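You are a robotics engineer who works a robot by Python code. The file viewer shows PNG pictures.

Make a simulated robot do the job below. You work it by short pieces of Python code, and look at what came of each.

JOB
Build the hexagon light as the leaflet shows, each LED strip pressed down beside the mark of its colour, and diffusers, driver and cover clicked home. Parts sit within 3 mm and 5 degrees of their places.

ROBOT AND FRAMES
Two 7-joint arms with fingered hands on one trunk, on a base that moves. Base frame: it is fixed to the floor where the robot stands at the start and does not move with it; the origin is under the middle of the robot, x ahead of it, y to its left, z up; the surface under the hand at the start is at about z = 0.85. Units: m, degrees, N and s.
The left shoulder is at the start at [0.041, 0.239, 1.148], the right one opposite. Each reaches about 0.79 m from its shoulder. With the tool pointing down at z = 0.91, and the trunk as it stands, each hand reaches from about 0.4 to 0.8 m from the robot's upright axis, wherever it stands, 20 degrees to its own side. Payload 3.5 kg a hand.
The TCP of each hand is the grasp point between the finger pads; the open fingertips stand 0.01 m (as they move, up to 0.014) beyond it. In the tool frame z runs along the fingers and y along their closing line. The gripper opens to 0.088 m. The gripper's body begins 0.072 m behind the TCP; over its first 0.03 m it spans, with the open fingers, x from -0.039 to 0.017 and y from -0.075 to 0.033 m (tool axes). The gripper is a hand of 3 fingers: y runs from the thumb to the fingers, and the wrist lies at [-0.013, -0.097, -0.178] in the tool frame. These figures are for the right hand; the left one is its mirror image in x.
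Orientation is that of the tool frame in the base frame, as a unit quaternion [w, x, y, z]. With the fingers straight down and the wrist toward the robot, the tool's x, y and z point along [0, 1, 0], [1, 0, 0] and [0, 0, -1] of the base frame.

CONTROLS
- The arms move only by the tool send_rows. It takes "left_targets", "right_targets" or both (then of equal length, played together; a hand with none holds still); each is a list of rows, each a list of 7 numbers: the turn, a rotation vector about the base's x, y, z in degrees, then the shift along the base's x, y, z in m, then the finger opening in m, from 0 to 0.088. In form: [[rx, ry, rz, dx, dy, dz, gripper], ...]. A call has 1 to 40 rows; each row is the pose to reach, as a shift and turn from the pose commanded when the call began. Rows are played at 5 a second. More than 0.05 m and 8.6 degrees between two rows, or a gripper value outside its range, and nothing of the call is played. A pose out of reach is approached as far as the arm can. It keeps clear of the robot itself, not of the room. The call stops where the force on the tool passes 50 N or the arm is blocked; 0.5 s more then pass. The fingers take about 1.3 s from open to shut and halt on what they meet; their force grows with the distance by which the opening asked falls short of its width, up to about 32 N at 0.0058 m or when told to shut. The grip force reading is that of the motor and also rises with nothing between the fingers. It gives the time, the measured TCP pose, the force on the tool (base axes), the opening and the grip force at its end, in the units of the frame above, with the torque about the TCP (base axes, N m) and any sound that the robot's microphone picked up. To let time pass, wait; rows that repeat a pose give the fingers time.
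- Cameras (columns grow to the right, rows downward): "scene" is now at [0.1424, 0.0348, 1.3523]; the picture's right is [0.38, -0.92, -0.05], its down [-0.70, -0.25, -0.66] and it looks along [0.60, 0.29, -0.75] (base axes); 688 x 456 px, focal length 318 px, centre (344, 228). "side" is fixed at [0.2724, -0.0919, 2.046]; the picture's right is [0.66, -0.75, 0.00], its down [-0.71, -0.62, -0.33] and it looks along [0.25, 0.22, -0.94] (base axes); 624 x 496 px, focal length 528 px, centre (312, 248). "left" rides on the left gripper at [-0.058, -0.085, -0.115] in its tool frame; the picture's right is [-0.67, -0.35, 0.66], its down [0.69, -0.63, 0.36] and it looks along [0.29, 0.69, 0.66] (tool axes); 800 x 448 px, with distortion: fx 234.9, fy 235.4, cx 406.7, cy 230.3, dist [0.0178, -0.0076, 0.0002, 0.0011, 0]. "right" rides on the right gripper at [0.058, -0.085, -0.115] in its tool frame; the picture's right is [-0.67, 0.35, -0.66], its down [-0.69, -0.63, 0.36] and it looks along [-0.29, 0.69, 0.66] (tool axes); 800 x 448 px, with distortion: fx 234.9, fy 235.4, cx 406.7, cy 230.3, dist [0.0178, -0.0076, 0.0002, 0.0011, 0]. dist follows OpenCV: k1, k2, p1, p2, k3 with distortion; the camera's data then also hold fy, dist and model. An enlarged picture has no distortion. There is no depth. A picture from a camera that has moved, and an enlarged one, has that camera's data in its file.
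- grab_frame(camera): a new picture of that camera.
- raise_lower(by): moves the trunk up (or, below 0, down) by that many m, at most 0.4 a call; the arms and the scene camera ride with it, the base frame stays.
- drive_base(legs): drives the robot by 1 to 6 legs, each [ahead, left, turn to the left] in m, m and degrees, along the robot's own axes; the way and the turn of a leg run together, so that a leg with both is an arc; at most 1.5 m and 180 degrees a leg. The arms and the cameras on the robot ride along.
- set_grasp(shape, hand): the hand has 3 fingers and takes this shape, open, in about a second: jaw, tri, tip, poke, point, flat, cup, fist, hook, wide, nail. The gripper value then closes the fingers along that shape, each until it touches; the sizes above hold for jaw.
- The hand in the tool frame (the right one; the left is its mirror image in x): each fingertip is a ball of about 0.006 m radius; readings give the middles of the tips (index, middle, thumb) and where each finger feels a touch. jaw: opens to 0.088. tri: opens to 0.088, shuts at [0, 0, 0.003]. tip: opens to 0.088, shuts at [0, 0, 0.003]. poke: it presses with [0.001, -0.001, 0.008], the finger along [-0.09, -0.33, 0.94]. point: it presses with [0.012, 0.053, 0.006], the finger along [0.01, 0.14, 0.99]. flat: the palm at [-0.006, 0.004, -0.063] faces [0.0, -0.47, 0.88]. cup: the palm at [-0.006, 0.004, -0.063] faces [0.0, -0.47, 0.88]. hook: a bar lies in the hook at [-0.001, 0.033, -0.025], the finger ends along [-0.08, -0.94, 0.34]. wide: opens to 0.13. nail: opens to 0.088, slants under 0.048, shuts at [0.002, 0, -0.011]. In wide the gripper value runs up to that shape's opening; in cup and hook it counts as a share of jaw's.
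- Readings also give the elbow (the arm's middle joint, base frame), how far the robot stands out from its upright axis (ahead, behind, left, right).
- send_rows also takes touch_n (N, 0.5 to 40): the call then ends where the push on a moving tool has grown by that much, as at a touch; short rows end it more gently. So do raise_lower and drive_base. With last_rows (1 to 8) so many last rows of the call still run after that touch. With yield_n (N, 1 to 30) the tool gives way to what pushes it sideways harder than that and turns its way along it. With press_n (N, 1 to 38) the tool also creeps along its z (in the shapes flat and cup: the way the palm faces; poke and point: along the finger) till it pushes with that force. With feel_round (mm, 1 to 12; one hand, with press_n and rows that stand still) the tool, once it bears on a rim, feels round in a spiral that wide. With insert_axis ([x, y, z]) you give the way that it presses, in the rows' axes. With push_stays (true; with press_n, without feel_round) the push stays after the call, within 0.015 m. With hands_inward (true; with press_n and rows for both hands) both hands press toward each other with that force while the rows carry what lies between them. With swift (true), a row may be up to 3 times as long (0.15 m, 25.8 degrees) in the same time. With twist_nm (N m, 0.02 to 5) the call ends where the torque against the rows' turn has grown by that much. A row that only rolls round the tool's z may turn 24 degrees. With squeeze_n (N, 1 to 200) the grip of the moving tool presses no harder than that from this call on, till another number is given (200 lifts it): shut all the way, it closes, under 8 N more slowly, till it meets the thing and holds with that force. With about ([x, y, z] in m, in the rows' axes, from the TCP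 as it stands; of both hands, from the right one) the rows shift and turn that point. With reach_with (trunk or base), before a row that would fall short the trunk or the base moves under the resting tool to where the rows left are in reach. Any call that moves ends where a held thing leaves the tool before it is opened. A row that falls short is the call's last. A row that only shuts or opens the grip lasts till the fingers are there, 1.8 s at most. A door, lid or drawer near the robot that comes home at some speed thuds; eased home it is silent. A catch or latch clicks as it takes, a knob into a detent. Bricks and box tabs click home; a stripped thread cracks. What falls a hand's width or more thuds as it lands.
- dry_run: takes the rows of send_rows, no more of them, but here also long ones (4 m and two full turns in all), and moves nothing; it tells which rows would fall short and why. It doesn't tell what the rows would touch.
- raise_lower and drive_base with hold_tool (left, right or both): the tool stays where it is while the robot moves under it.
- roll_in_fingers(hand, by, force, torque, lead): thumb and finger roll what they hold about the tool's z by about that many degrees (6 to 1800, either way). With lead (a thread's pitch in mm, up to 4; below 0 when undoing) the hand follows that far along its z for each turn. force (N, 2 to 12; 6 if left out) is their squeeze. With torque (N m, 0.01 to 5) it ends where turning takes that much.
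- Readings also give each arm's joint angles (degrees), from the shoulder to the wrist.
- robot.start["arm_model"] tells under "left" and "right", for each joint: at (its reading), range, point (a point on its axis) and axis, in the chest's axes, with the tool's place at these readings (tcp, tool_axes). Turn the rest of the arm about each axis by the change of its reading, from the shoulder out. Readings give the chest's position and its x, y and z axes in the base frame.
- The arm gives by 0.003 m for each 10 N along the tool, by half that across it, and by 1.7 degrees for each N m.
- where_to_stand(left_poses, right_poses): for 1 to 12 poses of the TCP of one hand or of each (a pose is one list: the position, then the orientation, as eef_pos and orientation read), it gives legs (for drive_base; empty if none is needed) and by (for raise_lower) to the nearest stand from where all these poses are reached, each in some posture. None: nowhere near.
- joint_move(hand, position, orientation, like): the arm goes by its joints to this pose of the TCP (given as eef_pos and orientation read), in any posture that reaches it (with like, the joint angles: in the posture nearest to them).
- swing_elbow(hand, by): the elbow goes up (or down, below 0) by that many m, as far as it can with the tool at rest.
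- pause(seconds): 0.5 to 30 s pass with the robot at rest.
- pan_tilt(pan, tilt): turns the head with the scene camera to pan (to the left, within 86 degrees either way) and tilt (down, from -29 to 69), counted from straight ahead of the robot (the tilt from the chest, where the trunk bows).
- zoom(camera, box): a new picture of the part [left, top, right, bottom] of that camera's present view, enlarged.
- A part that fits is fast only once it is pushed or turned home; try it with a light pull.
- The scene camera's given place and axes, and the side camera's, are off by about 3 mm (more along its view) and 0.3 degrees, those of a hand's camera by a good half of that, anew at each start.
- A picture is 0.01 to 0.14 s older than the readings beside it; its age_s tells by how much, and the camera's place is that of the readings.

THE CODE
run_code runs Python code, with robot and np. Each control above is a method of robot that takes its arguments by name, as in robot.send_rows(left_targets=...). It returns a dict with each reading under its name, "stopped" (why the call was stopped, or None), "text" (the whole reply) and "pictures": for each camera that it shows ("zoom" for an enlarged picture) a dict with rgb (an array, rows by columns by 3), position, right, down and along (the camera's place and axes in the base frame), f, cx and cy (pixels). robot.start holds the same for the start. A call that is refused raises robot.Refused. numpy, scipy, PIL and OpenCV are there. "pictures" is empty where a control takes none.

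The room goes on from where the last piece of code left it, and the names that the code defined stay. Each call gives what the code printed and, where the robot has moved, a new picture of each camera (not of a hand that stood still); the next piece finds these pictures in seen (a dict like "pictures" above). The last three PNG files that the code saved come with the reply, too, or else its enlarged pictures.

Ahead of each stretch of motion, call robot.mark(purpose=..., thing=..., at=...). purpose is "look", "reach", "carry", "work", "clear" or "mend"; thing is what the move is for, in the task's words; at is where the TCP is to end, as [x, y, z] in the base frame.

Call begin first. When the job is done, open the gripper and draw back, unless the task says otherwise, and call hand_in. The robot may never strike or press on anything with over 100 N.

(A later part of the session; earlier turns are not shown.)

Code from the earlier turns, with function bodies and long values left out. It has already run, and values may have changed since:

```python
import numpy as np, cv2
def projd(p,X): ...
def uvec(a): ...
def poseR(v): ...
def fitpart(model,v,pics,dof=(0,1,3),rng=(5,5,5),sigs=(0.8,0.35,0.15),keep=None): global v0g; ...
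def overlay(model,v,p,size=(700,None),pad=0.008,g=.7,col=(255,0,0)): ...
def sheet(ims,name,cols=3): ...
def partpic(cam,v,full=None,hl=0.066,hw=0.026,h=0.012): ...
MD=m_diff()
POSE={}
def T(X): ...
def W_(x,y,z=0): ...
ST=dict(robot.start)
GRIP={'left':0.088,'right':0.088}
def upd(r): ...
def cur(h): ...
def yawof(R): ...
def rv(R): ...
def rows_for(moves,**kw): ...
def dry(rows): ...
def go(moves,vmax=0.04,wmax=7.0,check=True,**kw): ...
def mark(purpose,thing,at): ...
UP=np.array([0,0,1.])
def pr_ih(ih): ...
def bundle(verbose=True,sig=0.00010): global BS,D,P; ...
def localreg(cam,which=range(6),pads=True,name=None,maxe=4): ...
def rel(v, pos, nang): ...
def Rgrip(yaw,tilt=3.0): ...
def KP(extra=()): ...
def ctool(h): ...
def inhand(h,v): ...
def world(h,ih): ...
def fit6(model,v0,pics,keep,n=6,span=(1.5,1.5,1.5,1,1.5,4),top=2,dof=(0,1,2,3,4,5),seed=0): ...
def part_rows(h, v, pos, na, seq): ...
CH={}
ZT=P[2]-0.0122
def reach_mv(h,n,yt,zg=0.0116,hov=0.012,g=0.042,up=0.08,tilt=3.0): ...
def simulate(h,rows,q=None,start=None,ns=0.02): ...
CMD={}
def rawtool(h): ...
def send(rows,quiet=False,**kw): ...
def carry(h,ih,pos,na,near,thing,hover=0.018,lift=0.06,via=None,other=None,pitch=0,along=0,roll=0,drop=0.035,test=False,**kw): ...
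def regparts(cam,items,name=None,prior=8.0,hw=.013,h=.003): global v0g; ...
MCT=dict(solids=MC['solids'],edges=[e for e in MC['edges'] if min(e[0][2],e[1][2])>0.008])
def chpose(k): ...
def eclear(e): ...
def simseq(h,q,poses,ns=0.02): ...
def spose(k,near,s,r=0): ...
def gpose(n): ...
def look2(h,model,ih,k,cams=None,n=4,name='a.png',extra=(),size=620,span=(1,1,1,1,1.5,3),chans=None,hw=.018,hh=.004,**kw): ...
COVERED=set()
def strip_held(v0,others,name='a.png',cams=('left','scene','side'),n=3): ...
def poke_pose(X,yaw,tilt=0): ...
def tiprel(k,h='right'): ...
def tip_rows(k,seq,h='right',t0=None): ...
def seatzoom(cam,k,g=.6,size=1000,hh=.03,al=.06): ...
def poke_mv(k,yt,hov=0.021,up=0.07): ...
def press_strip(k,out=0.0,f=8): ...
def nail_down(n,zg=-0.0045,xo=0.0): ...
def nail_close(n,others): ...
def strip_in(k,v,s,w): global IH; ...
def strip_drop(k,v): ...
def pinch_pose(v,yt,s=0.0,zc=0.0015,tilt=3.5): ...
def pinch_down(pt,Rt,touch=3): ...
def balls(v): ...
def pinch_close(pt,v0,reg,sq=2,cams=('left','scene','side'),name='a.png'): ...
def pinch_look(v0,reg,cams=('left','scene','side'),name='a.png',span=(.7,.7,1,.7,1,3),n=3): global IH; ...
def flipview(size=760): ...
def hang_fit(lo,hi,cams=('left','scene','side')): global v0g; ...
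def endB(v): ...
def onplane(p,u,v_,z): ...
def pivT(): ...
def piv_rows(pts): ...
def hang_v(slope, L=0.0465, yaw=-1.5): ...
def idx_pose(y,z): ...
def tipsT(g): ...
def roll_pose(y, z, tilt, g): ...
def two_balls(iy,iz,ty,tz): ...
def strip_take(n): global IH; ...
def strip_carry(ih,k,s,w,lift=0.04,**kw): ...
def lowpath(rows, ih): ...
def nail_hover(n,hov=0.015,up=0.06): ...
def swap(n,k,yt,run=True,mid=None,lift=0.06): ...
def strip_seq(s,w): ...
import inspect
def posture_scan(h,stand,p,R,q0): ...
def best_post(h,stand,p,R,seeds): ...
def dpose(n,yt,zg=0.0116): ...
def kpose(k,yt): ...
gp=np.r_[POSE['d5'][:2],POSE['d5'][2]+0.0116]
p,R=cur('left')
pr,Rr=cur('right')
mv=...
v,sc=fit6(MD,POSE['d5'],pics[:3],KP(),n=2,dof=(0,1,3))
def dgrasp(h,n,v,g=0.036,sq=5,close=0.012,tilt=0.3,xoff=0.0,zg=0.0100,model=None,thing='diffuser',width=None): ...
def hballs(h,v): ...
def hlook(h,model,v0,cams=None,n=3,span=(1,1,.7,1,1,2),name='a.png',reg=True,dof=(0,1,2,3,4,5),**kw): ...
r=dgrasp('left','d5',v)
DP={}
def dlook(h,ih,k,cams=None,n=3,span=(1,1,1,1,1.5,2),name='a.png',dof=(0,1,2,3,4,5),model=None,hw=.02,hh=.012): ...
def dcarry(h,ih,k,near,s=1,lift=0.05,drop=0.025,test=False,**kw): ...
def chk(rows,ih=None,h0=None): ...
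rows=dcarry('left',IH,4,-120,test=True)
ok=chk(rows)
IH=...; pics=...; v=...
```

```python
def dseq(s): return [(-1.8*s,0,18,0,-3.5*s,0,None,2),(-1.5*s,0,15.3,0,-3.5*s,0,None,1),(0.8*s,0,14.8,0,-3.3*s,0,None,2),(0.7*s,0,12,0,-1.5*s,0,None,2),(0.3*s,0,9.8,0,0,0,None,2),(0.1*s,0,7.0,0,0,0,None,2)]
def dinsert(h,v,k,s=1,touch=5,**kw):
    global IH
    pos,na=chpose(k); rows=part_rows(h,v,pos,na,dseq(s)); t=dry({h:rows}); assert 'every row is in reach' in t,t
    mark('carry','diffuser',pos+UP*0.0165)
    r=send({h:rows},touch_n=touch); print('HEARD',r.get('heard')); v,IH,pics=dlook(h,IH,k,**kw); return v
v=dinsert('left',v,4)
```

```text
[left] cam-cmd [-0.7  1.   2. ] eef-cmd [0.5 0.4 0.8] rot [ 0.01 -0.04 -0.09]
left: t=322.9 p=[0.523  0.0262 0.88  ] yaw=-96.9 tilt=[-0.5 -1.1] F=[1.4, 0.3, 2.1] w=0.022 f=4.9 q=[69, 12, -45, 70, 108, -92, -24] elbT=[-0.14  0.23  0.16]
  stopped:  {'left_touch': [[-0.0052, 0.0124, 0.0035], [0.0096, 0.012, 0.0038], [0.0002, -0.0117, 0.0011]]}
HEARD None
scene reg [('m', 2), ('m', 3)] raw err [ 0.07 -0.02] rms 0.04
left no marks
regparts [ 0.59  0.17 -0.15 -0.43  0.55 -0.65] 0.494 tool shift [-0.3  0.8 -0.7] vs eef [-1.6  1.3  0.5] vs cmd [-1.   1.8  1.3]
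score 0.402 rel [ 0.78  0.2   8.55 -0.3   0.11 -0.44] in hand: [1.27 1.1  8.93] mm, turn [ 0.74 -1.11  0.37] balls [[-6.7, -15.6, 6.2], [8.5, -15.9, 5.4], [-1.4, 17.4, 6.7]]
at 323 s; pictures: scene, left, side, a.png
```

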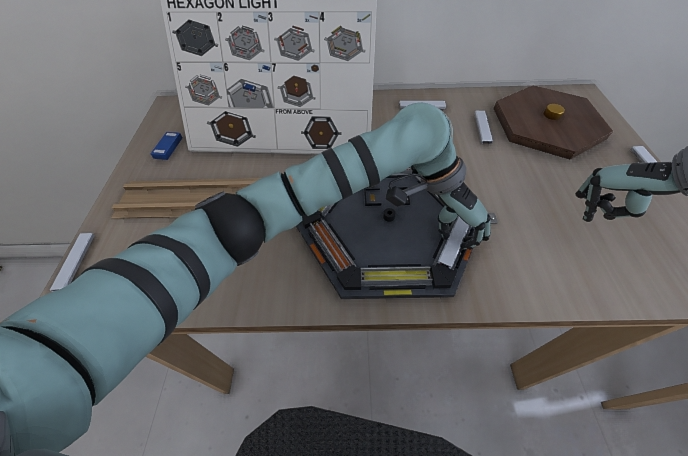

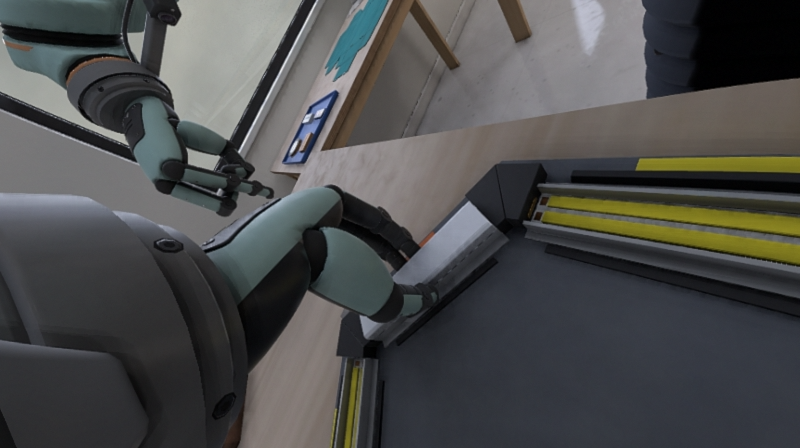

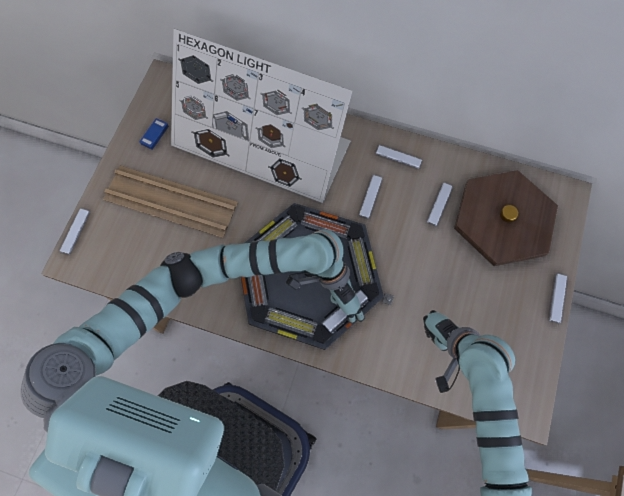

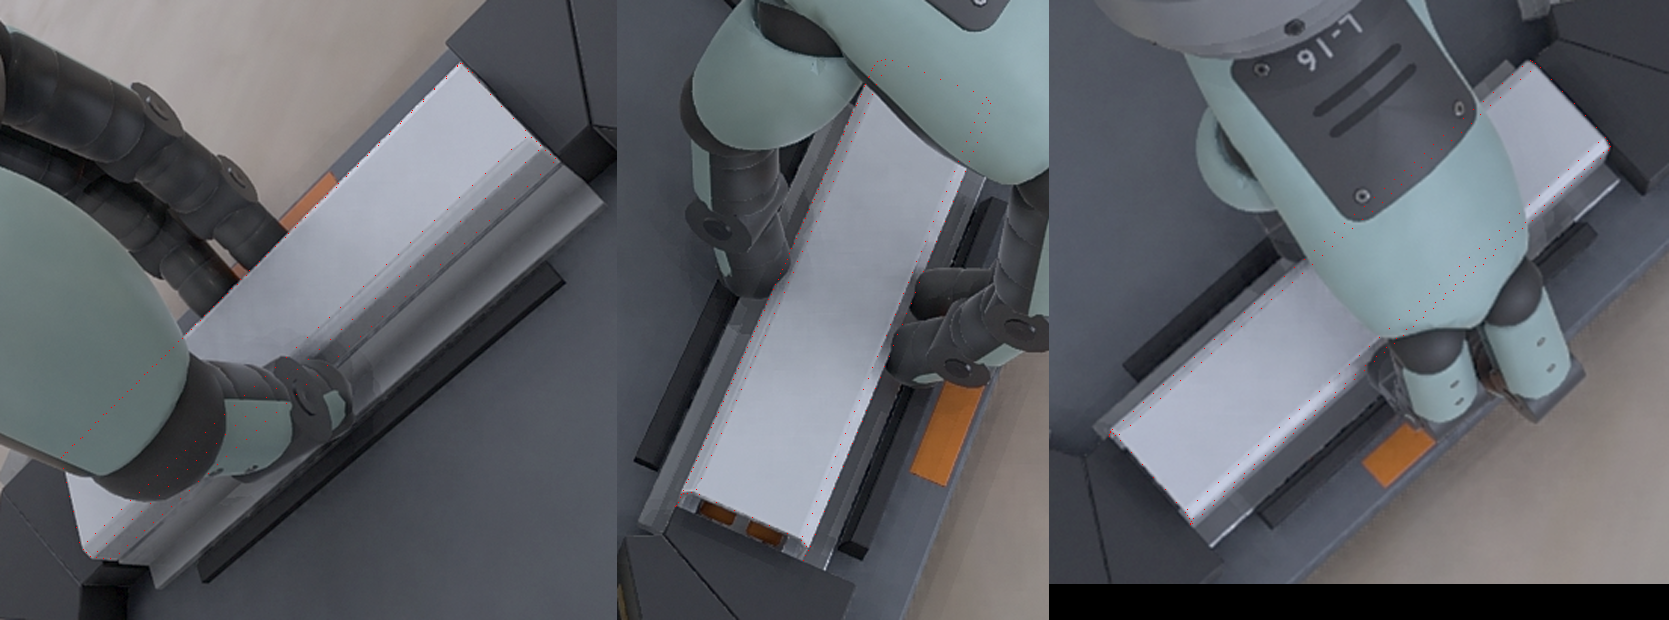

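```python
def dpress(h,k,v,f=12,sq=14,depth=0.007,thing='diffuser'):
    pos,na=chpose(k); r_=rel(v,pos,na); sh=-(uvec(na-90)*r_[0]*0.6+uvec(na)*r_[1]*0.5)/1000
    mark('work',thing,pos+UP*0.016); n=int(round(depth/0.0014))
    rows=np.array([np.r_[0,0,0,sh-UP*depth*(i+1)/n,0.0] for i in range(n)])
    r=send({h:rows},touch_n=f,squeeze_n=sq); print('HEARD',r.get('heard')); return r
r=dpress('left',4,v); v,IH,pics=dlook('left',IH,4)
```

```text
[left] cam-cmd [ 0.5 -0.6  5.6] eef-cmd [-0.1  0.7  4.2] rot [-0.17 -0.13 -0.05]
left: t=324.1 p=[0.5228 0.0265 0.8764] yaw=-96.9 tilt=[-0.8 -1.2] F=[2.2, 0.0, 11.0] w=0.0212 f=14.2 q=[69, 12, -45, 69, 107, -92, -25] elbT=[-0.13  0.23  0.16]
  stopped:  {'left_touch': [[-0.0046, 0.0122, 0.0022], [0.0083, 0.0127, 0.0019], [0.0001, -0.0122, 0.0023]], 'heard': 'snap'}
HEARD snap
scene reg [('m', 2), ('m', 3)] raw err [-0.03  0.01] rms 0.07
left no marks
regparts [ 1.22 -0.32 -0.91 -0.23  1.22 -0.9 ] 0.482 tool shift [-1.6  1.5 -0.7] vs eef [-1.   0.2  0.7] vs cmd [-1.2  0.9  4.8]
score 0.404 rel [ 0.65  0.19  7.87 -0.28  0.33 -0.9 ] in hand: [1.   0.29 6.14] mm, turn [ 1.31 -1.3   0.35] balls [[-6.4, -16.4, 3.6], [7.6, -15.1, 4.2], [-1.0, 14.7, 3.8]]
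at 324 s; pictures: scene, left, side, a.png
```

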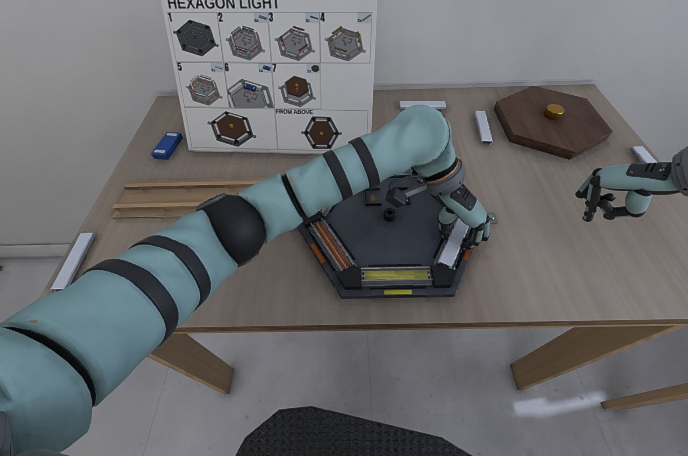

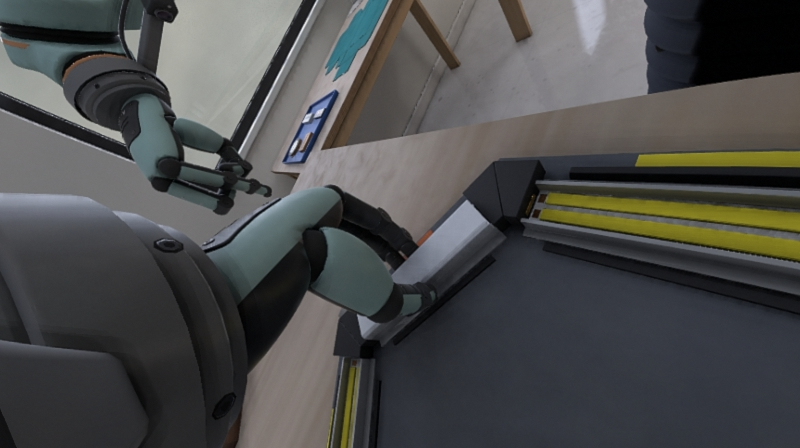

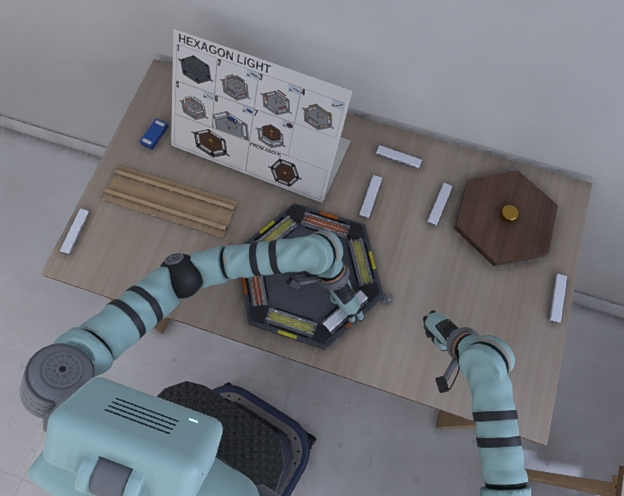

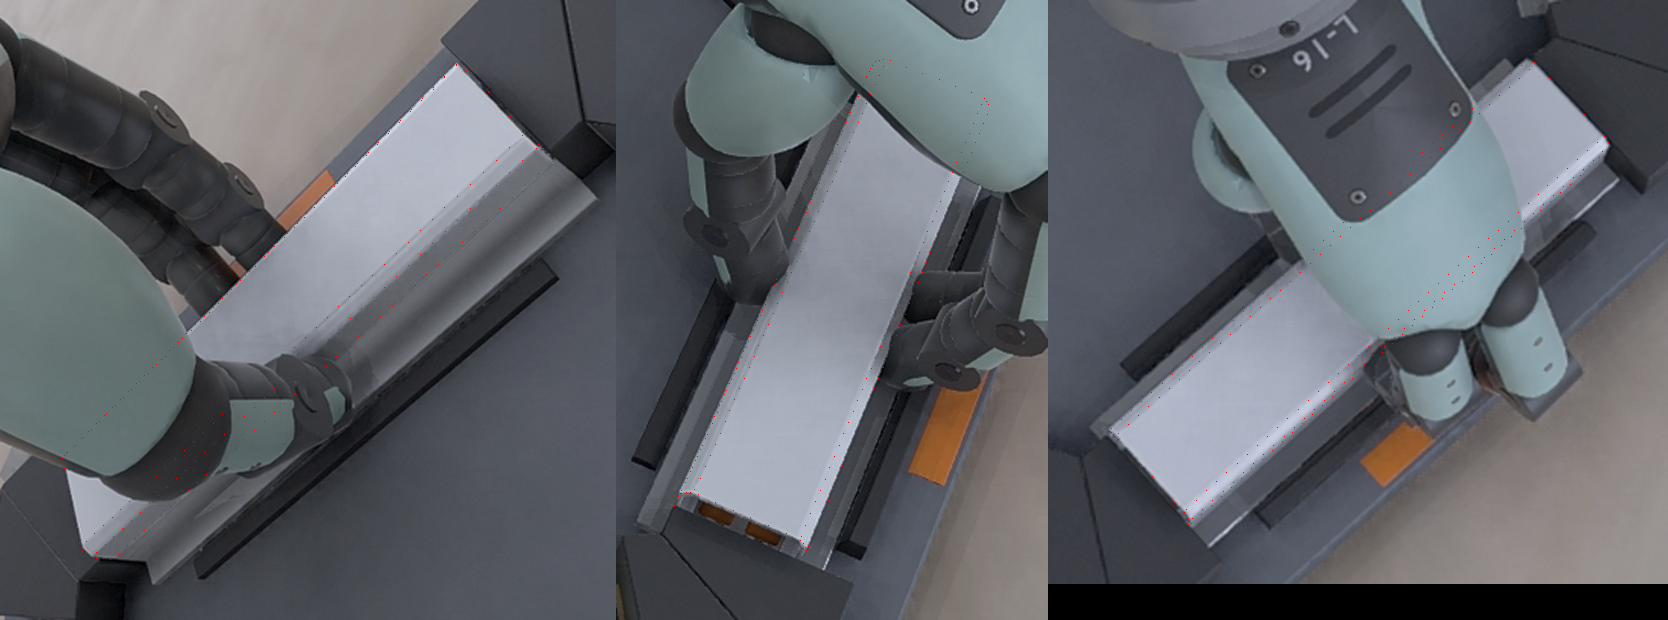

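```python
def leave(h,nxt,thing='diffuser',nthing='diffuser',g=0.037,up=0.06,other=None,at=None,run=True,**kw):
    p,R=cur(h); off=0.5*(rawtool(h)[0]+p)-CMD[h][0]; off=np.array([0,0,max(0,off[2])])
    g0=GRIP[h]; GRIP[h]=g
    mv={h:[(p+UP*up,None,None)]+nxt}
    if other: mv.update(other)
    rows=rows_for(mv); GRIP[h]=g0
    first=np.array([np.r_[0,0,0,off*0.8,g],np.r_[0,0,0,off+UP*0.0005,g]])
    ok=chk(rows)
    if not(ok and run): return
    mark('clear',thing,p+UP*0.001); send({h:first},quiet=True); print('released',ST[h+'_width'],ST[h+'_wrist_force'],ST.get(h+'_touch') if h+'_touch' in LAST() else None)
    p,R=cur(h); mv[h][0]=(p+UP*up,None,None)
    mark('reach',nthing,at if at is not None else mv[h][-1][0]); return go(mv,check=False,**kw)
```

```text
at 324 s; pictures: none, as the robot has not moved
```

```python
def leave(h,nxt,thing='diffuser',nthing='diffuser',g=0.037,up=0.06,other=None,at=None,run=True,**kw):
    p,R=cur(h); off=0.5*(rawtool(h)[0]+p)-CMD[h][0]; off=np.array([0,0,max(0,off[2])])
    g0=GRIP[h]; GRIP[h]=g
    mv={h:[(p+UP*up,None,None)]+nxt}
    if other: mv.update(other)
    rows=rows_for(mv); GRIP[h]=g0
    first=np.array([np.r_[0,0,0,off*0.85,g],np.r_[0,0,0,off+UP*0.0005,g]])
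    ok=chk(rows)
    if not(ok and run): return
    mark('clear',thing,p+UP*0.001); r=send({h:first},quiet=True); print('released',ST[h+'_width'],ST[h+'_wrist_force'],r.get(h+'_touch'))
    assert ST[h+'_width']>g-0.005
    p,R=cur(h); mv[h][0]=(p+UP*up,None,None)
    mark('reach',nthing,at if at is not None else mv[h][-1][0]); return go(mv,check=False,**kw)
def dhover(h,n,yt,up=0.07):
    w,gp=reach_mv(h,n,yt,zg=0.0095,hov=0.014,g=0.042,up=up,tilt=0.3); return w,gp
def dmeasure(h,n,cams=None):
    cams=cams or (h,'scene','side'); localreg('scene',pads=False); nm=localreg(h,pads=False)
    pics=[partpic(c,POSE[n]) for c in cams]
    vf,sc=fitpart(MD,POSE[n],pics[1:],dof=(0,1,3),rng=(3,3,2),keep=KP(),sigs=(.8,.4,.2,.13))
    v,sc2=fitpart(MD,vf,pics[:1],dof=(0,1,3),rng=(4,4,1.6),keep=KP(),sigs=(.8,.4,.2,.13))
    print('fixed cams',round(sc,3),(T(vf[:3])*1000).round(1),round(vf[3]-P[3],1),'vs stored',((vf-POSE[n])[:2]*1000).round(1),'| hand',round(sc2,3),((v-vf)[:2]*1000).round(1),round(v[3]-vf[3],2))
    sheet([overlay(MD,v,pics[0],(600,))]+[overlay(MD,vf,p,(600,)) for p in pics[1:]],'a.png',3); POSE[n]=vf; return v
DP[4]=v.copy(); COVERED.add(4)
w,gp=dhover('left','d6',-88)
r=leave('left',w,at=gp)
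if r: v=dmeasure('left','d6')
```

```text
23 every row is in reach

left margin 11 elbow clear 0.166 [  -5.   76.   14.   73.  150. -112.  -60.] [-0.35  0.6   0.22]
released 0.0268 [0.5, 0.3, 0.0] [[-0.0082, 0.021, 0.0101], None, None]
Traceback (most recent call last):
  File "code188", line 25, in <module>
    r=leave('left',w,at=gp)
  File "code188", line 11, in leave
    assert ST[h+'_width']>g-0.005
           ^^^^^^^^^^^^^^^^^^^^^^
AssertionError
at 325 s; pictures: scene, left, side
```

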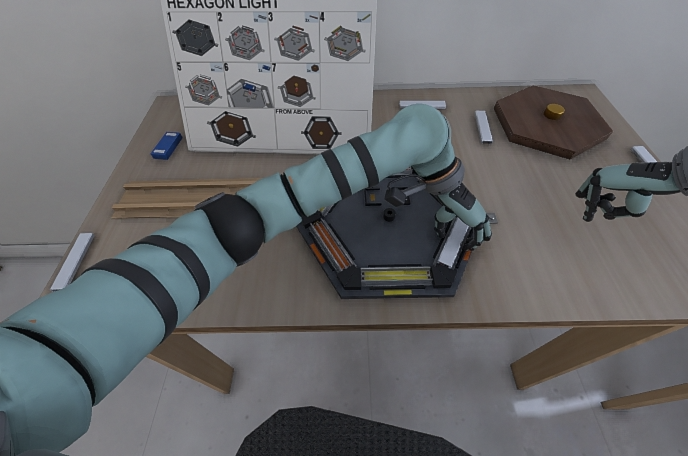

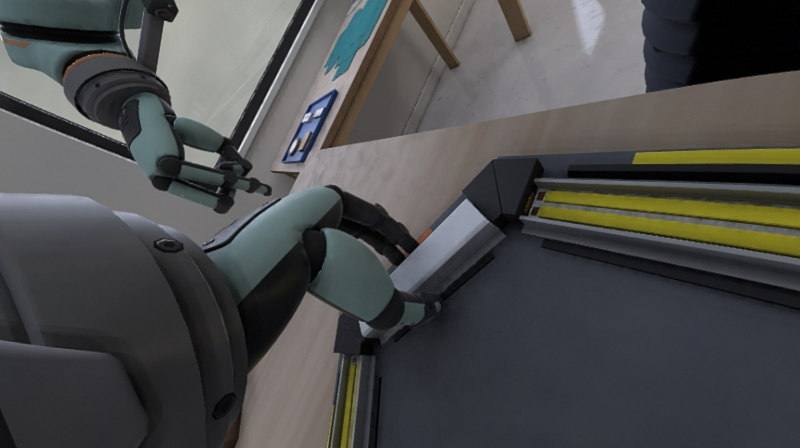

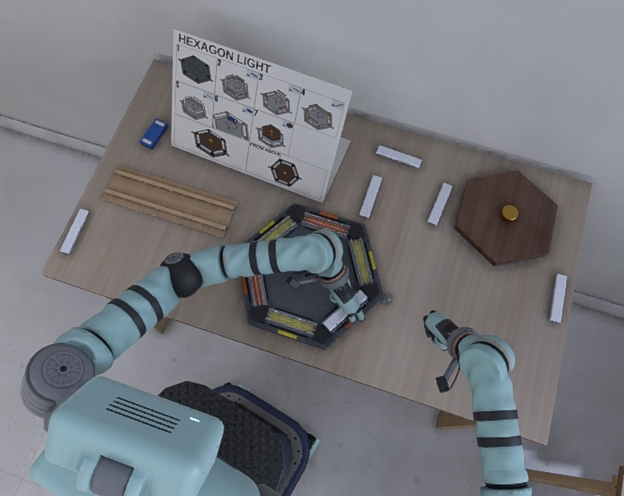

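```python
src=inspect.getsource(leave).replace("np.r_[0,0,0,off*0.85,g],np.r_[0,0,0,off+UP*0.0005,g]","np.r_[0,0,0,off,g],np.r_[0,0,0,off+UP*0.002,g]").replace("assert ST[h+'_width']>g-0.005","assert ST[h+'_finger_force']<2.5")
exec(src); LEAVE_SRC=src
print(ST['left_finger_force'],ST['left_fingertips'])
p,R=cur('left'); mark('reach','diffuser',gp)
r=go({'left':[(p+UP*0.06,None,None)]+w})
v=dmeasure('left','d6')
```

```text
0.1 [[-0.005, 0.0204, 0.003], [0.0081, 0.0199, 0.0027], [0.0013, -0.0193, 0.0023]]
  [left] cam-cmd [-1.   0.8  1.5] eef-cmd [0.2 0.3 0.4] rot [ 0.19  0.2  -0.12]
left: t=330.6 p=[0.2449 0.6447 0.8764] yaw=-65.5 tilt=[-0.   0.1] F=[0.3, -1.2, 0.0] w=0.0416 f=0.1 q=[-6, 75, 16, 75, 150, -113, -59] elbT=[-0.35  0.6   0.22]
scene reg [('m', 1), ('m', 2), ('m', 3), ('m', 4)] raw err [ 0.01 -0.02] rms 0.04
left reg [('m', 1), ('m', 2)] raw err [1.51 0.62] rms 0.23
fixed cams 0.38 [-78.1 570.    0. ] 1.7 vs stored [ 0. -0.] | hand 0.381 [ 2.  -2.4] 0.17
at 331 s; pictures: scene, left, side, a.png
```

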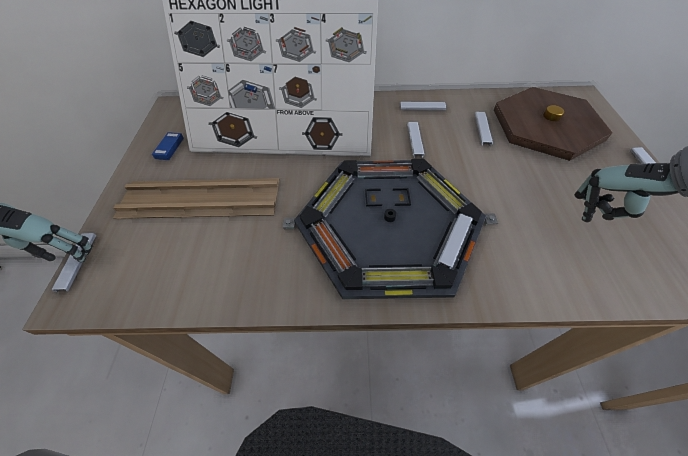

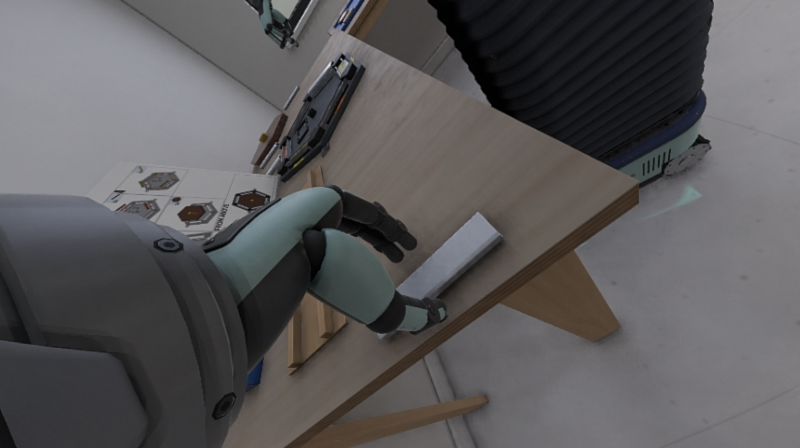

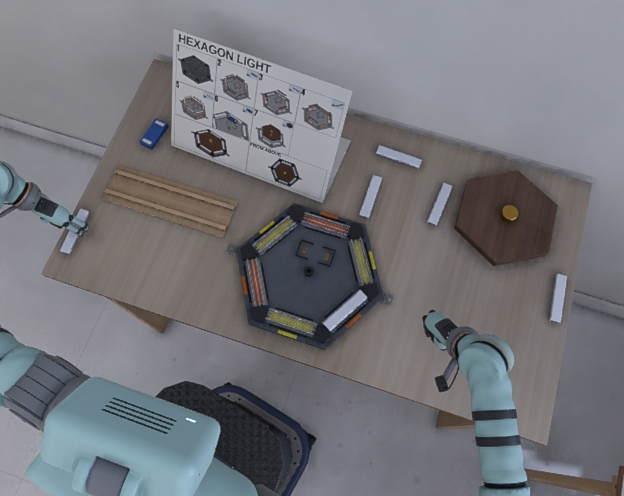

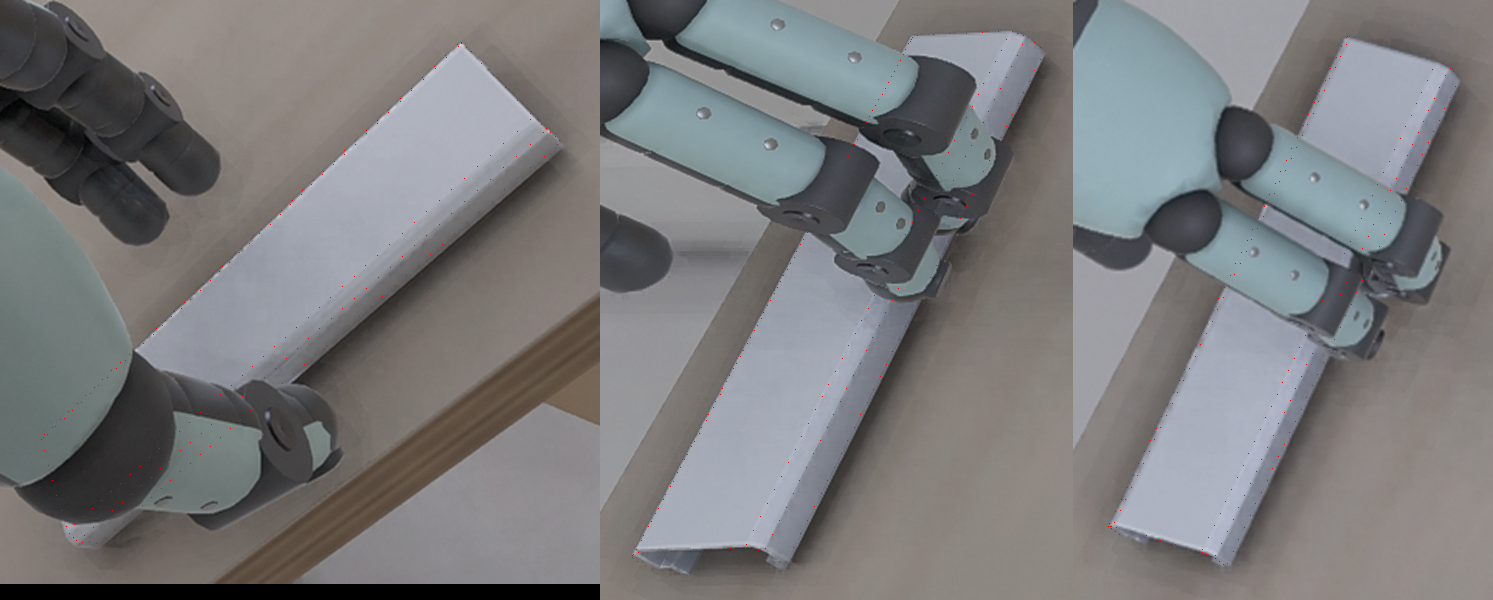

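```python
def dtake(h,n,**kw):
    global IH
    regparts(h,[(MD,POSE[n])],hw=.026,h=.012)
    r=dgrasp(h,n,POSE[n],**kw)
    if not r: return None
    localreg('scene',pads=False); pics=[partpic(c,POSE[n]) for c in ('scene','side')]
    v,sc=fit6(MD,POSE[n],pics,KP(),n=2,span=(1,1,0,1,0,0),dof=(0,1,3)); v[2]+=0.0003
    regparts(h,[(MD,v)],hw=.026,h=.012)
    v,IH,pics=hlook(h,MD,v,reg=False,n=2); return v
v=dtake('left','d6')
```

```text
regparts [ 1.13  1.2  -0.02 -0.66  1.51  0.91] 0.374 tool shift [-1.   1.5 -1.8] vs eef [-2.1  2.1 -0.7] vs cmd [-1.9  2.4 -0.3]
centre by [ 3.4 -1.4  0. ] [-0.48 -0.41  0.16] height 14.6
  [left] cam-cmd [-0.4  0.4  0.5] eef-cmd [ 0.1 -0.5 -0.5] rot [0.32 0.08 0.24]
left: t=332.7 p=[0.2482 0.6425 0.8607] yaw=-65.0 tilt=[-0.2 -0.5] F=[0.0, -0.5, 0.0] w=0.036 f=0.0 q=[-5, 73, 15, 74, 147, -112, -60] elbT=[-0.35  0.6   0.21]
  stopped: stopped in row 7 (left hand): the force on the tool changed by as much as was asked; the commanded pose now li {}
[[-0.0046, 0.024, 0.0035], [0.0089, 0.0244, 0.003], [0.0003, -0.0251, 0.0028]]
TCP over table 8.7 9.6
  [left] cam-cmd [-0.4  0.4  0.4] eef-cmd [ 0.1 -0.5 -0.6] rot [0.32 0.08 0.24]
left: t=333.7 p=[0.2482 0.6425 0.8608] yaw=-65.0 tilt=[-0.2 -0.5] F=[-1.0, -0.3, -0.2] w=0.0189 f=4.7 q=[-5, 73, 15, 74, 147, -112, -60] elbT=[-0.35  0.6   0.21]
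  stopped:  {'left_touch': [[-0.0053, 0.0099, 0.0035], [0.0091, 0.0113, 0.0031], [0.0002, -0.0138, 0.003]]}
[[-0.0062, 0.0138, 0.0037], [0.0089, 0.015, 0.0035], [0.0004, -0.0182, 0.0034]]
scene reg [('m', 1), ('m', 2), ('m', 3), ('m', 4)] raw err [ 0.1  -0.05] rms 0.03
regparts [ 0.93  1.08 -0.2  -1.04  1.01  0.69] 0.368 tool shift [-0.7  1.7 -1.4] vs eef [-1.2  2.7 -0.5] vs cmd [-1.1  2.2 -1. ]
0.387 [-78.2 570.9   0.1] [0.4 0.1 0.1] in hand: [-0.76 -1.43  9.09] mm, turn [ 0.39 -0.29  1.8 ] balls [[-5.0, -15.4, 5.5], [10.1, -16.1, 5.8], [0.6, 16.8, 5.6]]
at 334 s; pictures: scene, left, side, a.png
```

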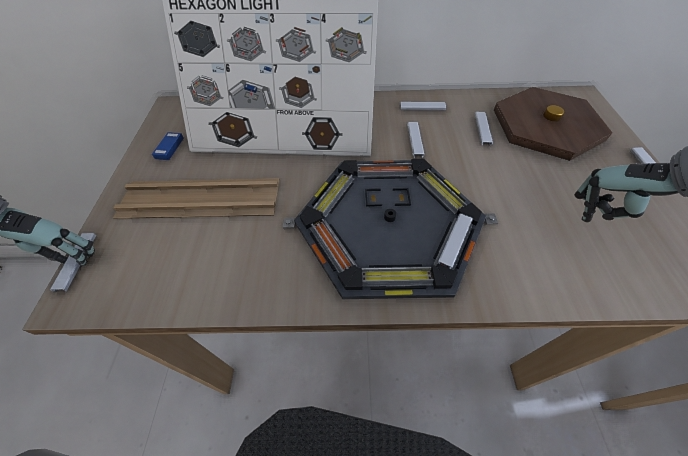

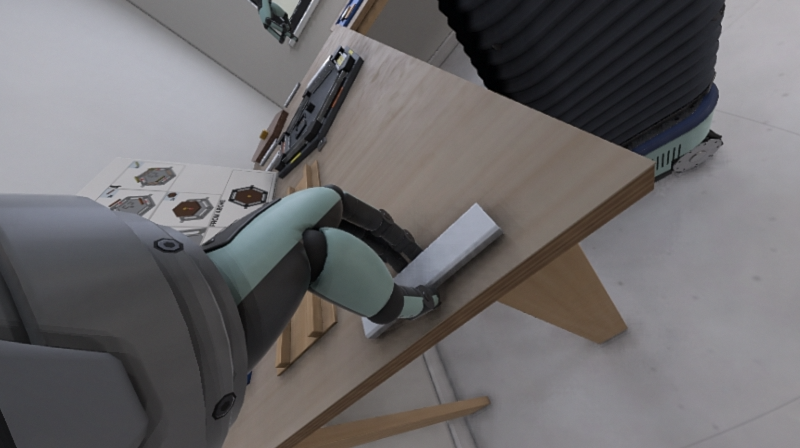

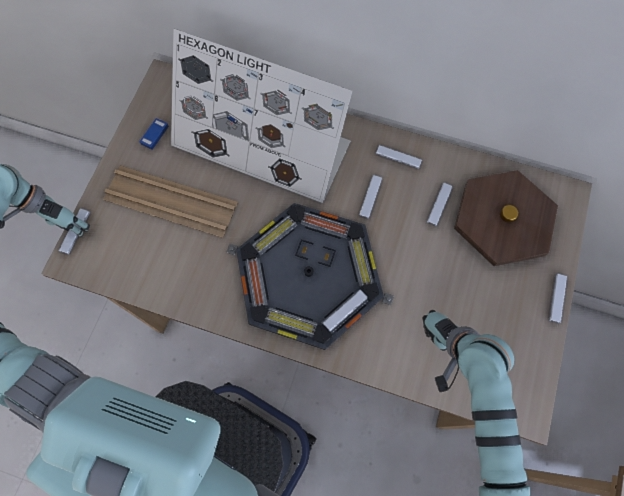

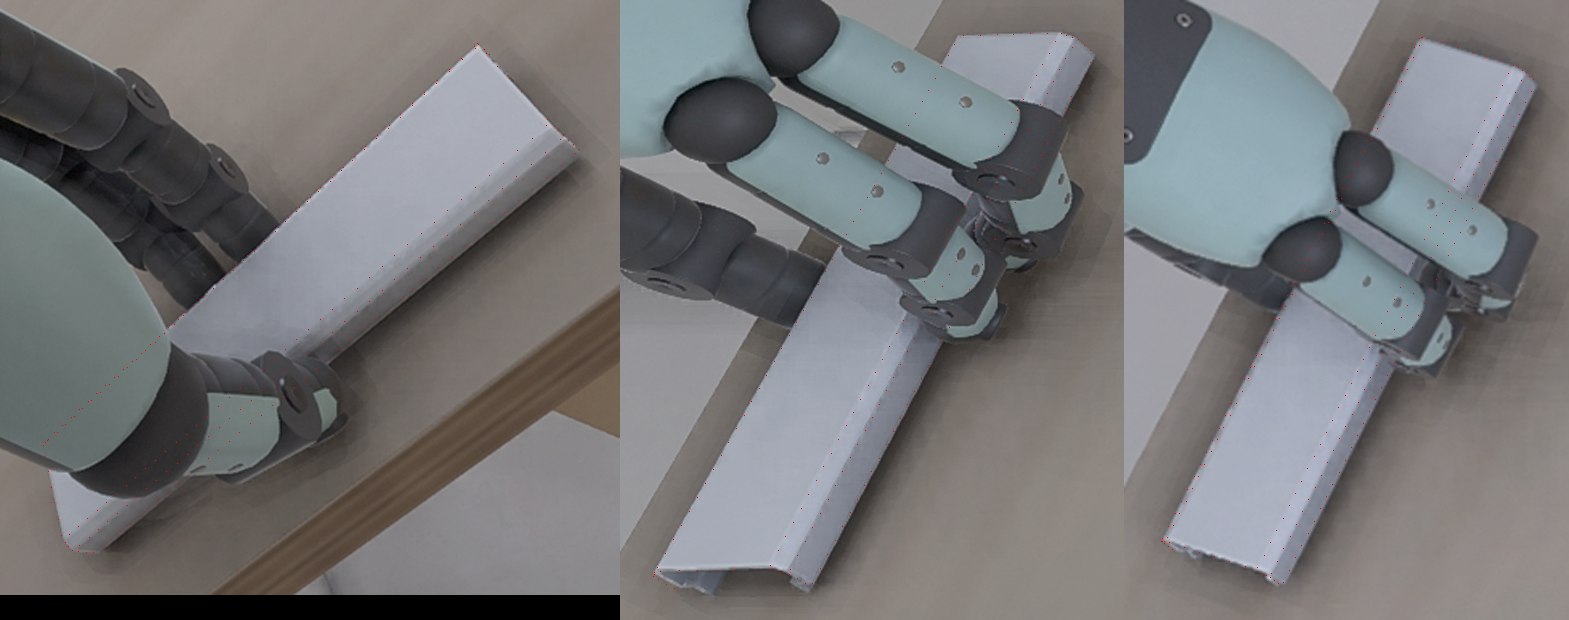

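```python
rows=dcarry('left',IH,3,-180,test=True); ok=chk(rows); print(lowpath(rows['left'],IH))
if ok: v,IH,pics=dcarry('left',IH,3,-180)
```

```text
20 every row is in reach

left margin 11 elbow clear 0.176 [  71.   21.  -53.   81.  146. -128.  -49.] [-0.12  0.27  0.18]
[(569, 8), (556, 26), (523, 41), (486, 49), (448, 54), (410, 57), (372, 59), (334, 60), (295, 59), (257, 59), (219, 58), (181, 57), (142, 55), (104, 53), (66, 50), (34, 45), (13, 41), (1, 36), (-1, 31), (-2, 30)]
  [left] cam-cmd [-0.8  0.1  0.1] eef-cmd [ 0.1  0.6 -1.1] rot [ 0.07 -0.2   0.07]
left: t=338.7 p=[0.4244 0.0975 0.8937] yaw=-155.6 tilt=[-3.6 -0.7] F=[-0.8, 0.3, -0.3] w=0.0184 f=5.2 q=[69, 20, -50, 82, 147, -132, -46] elbT=[-0.12  0.27  0.17]
  stopped:  {'left_touch': [[-0.0047, 0.0098, 0.0036], [0.0091, 0.0113, 0.0017], [-0.0001, -0.013, 0.0026]]}
scene reg [('m', 2), ('m', 3), ('m', 4)] raw err [0.09 0.03] rms 0.04
left no marks
regparts [-0.07 -0.06  0.41  0.26 -0.11 -0.48] 0.444 tool shift [-0.4 -0.2 -0.1] vs eef [-1.4 -0.7  1. ] vs cmd [-1.3 -0.1 -0.1]
score 0.364 rel [-2.83  0.15 22.73  0.39 -3.03 -0.21] in hand: [-1.85 -2.41  8.72] mm, turn [ 1.02 -0.45  1.37] balls [[-4.0, -16.2, 5.3], [11.1, -17.1, 5.6], [1.8, 15.9, 5.1]]
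at 339 s; pictures: scene, left, side, a.png
```

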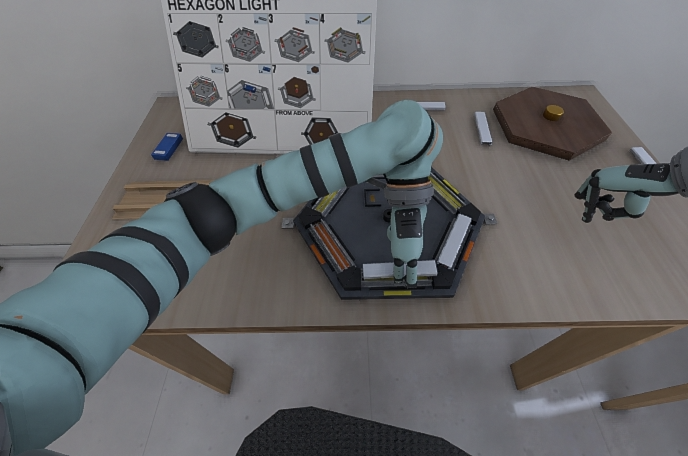

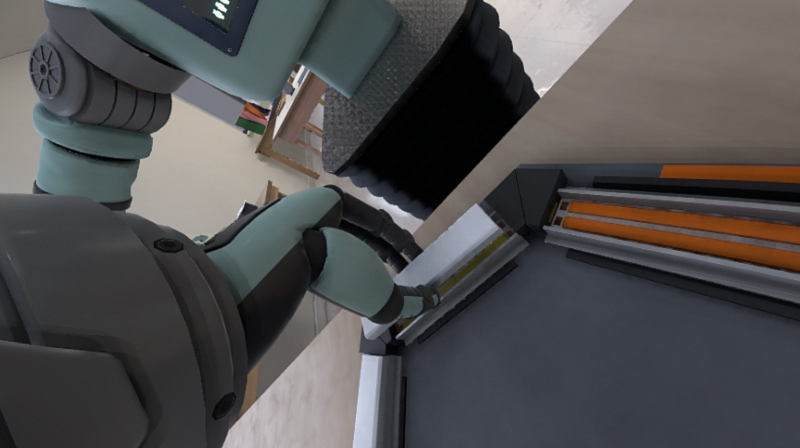

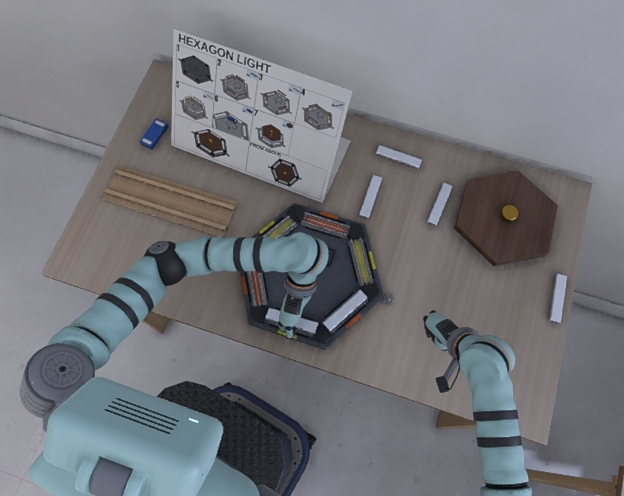

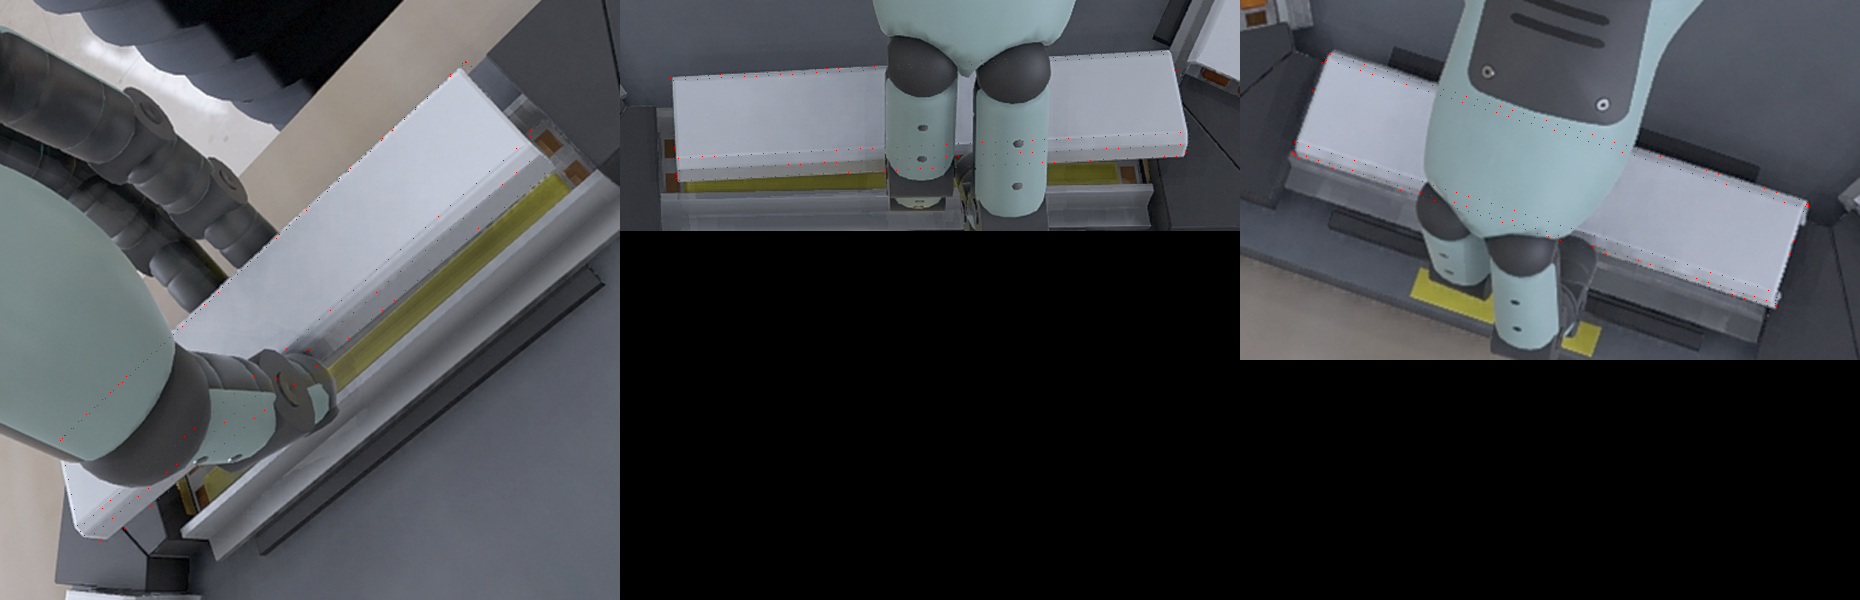

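```python
pos,na=chpose(3)
v2,sc=fit6(MD,v,pics[1:],KP(),n=2,span=(.5,.5,.5,.3,.5,1)); print(sc,rel(v2,pos,na))
if np.linalg.norm(v2[:3]-v[:3])<0.0015:
    v=dinsert('left',0.5*(v+v2),3)
```

```text
0.4081842283960659 [-2.99 -0.2  22.11  0.13 -3.55 -0.52]
  [left] cam-cmd [0.5 0.3 0.2] eef-cmd [ 0.5 -0.7 -0.3] rot [ 0.32 -0.22 -0.06]
left: t=341.4 p=[0.4238 0.0986 0.879 ] yaw=-155.9 tilt=[-0.6  0.8] F=[0.2, 1.3, 1.0] w=0.0186 f=5.0 q=[70, 19, -53, 78, 147, -133, -46] elbT=[-0.12  0.26  0.18]
  stopped:  {'left_touch': [[-0.0059, 0.0106, 0.0031], [0.0083, 0.0108, 0.0027], [0.0002, -0.0139, 0.0033]], 'heard': 'snap'}
HEARD snap
scene reg [('m', 2), ('m', 3), ('m', 4)] raw err [ 0.06 -0.04] rms 0.05
left no marks
regparts [-0.14 -0.73  0.67  0.68 -0.23 -0.28] 0.446 tool shift [-1.4 -0.2  0.1] vs eef [-1.4  0.8  0.6] vs cmd [-0.9  0.1  0.3]
score 0.369 rel [ 0.66 -0.39  8.77  0.09  0.77 -0.86] in hand: [-2.27 -2.55  7.69] mm, turn [ 1.99 -0.74  1.22] balls [[-3.6, -16.3, 4.5], [11.5, -17.2, 4.9], [2.3, 15.8, 3.8]]
at 341 s; pictures: scene, left, side, a.png
```

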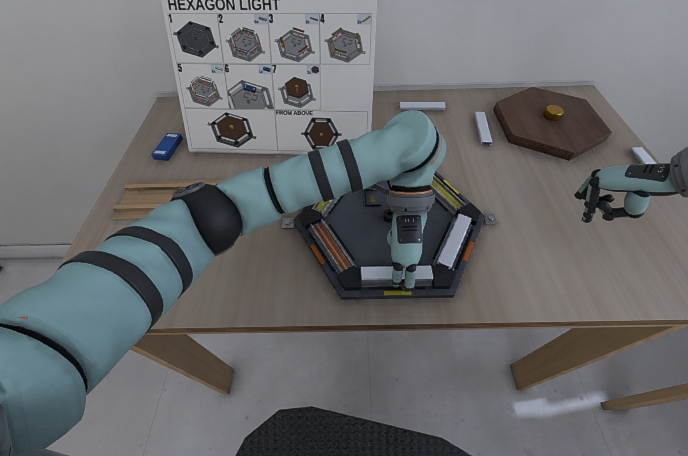

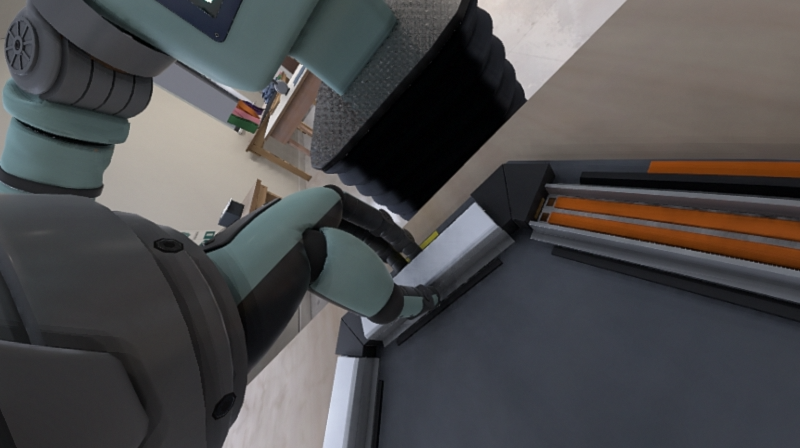

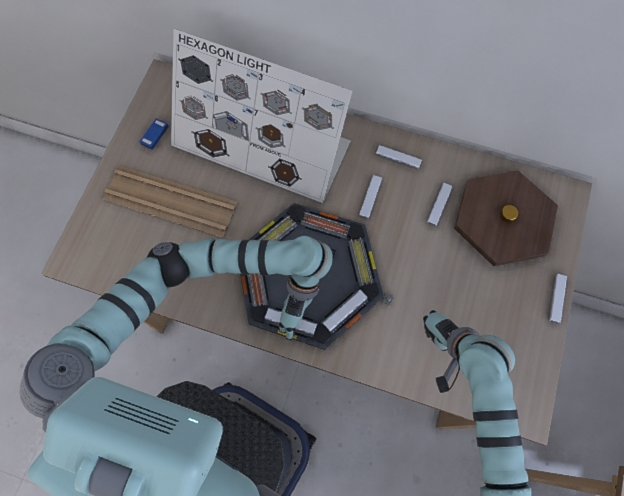

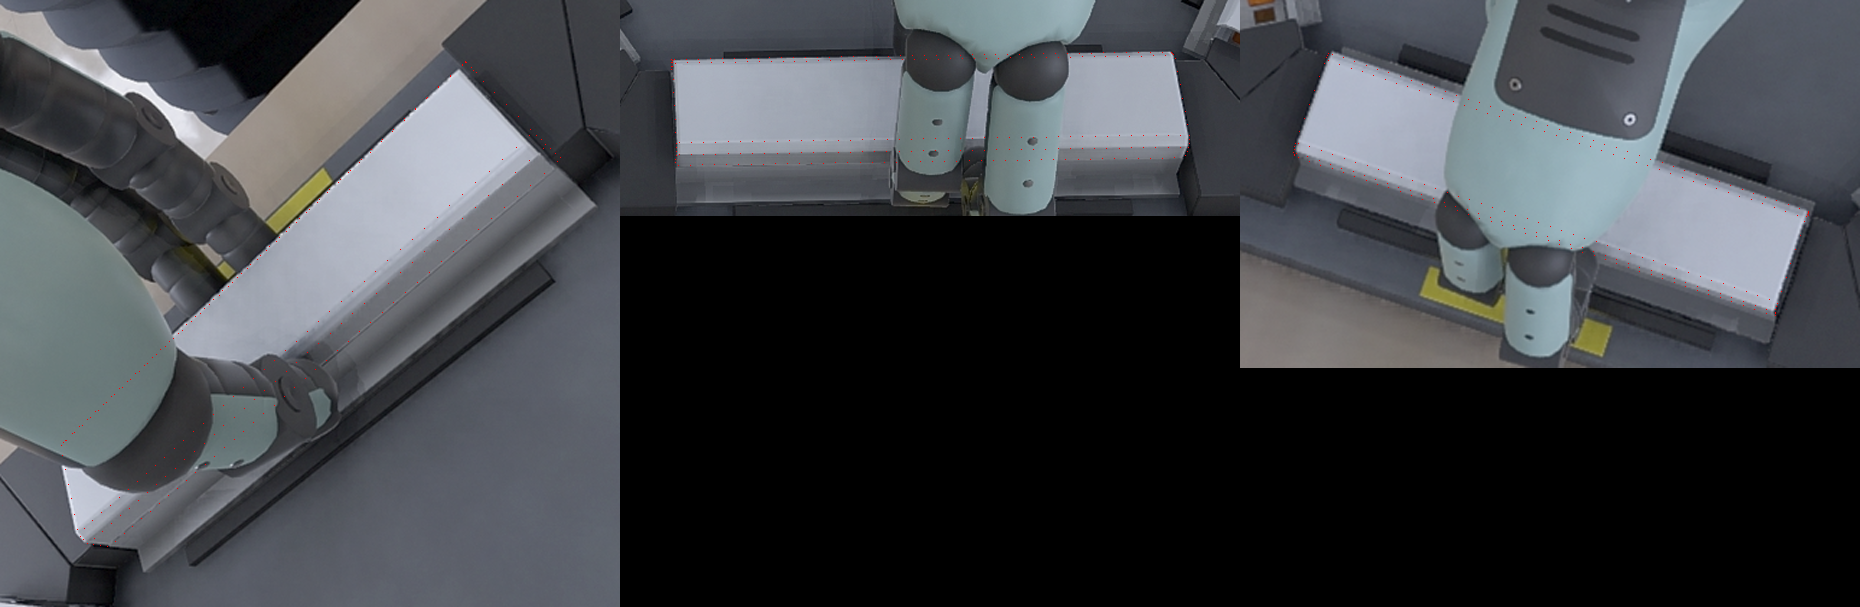

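```python
ims=[]
for k in (3,4):
    pos,na=chpose(k); v0=np.r_[pos+UP*0.0075,na-90,0,0]; pp=[partpic(c,v0,hw=.02) for c in ('scene','side')]
    vv,sc=fit6(MD,v0,pp,KP(),n=3,span=(.5,.5,.7,.3,.3,1)); print(k,round(sc,3),rel(vv,pos,na))
    vv,sc=fit6(MD,v0,pp,KP(),n=3,span=(.5,.5,.7,.3,.3,1),dof=(0,1,2,3)); print(k,round(sc,3),rel(vv,pos,na))
sheet([seatzoom('scene',3,size=900),seatzoom('left',3,size=900)],'a.png')
```

```text
3 0.403 [ 0.57 -0.55  8.21 -0.17  0.11 -0.58]
3 0.403 [ 0.56 -0.5   8.05 -0.21  0.    0.  ]
4 0.407 [-0.25 -0.69  6.67 -0.36  0.22 -2.  ]
4 0.397 [-0.25 -0.46  6.76 -0.37  0.    0.  ]
at 341 s; pictures: a.png
```

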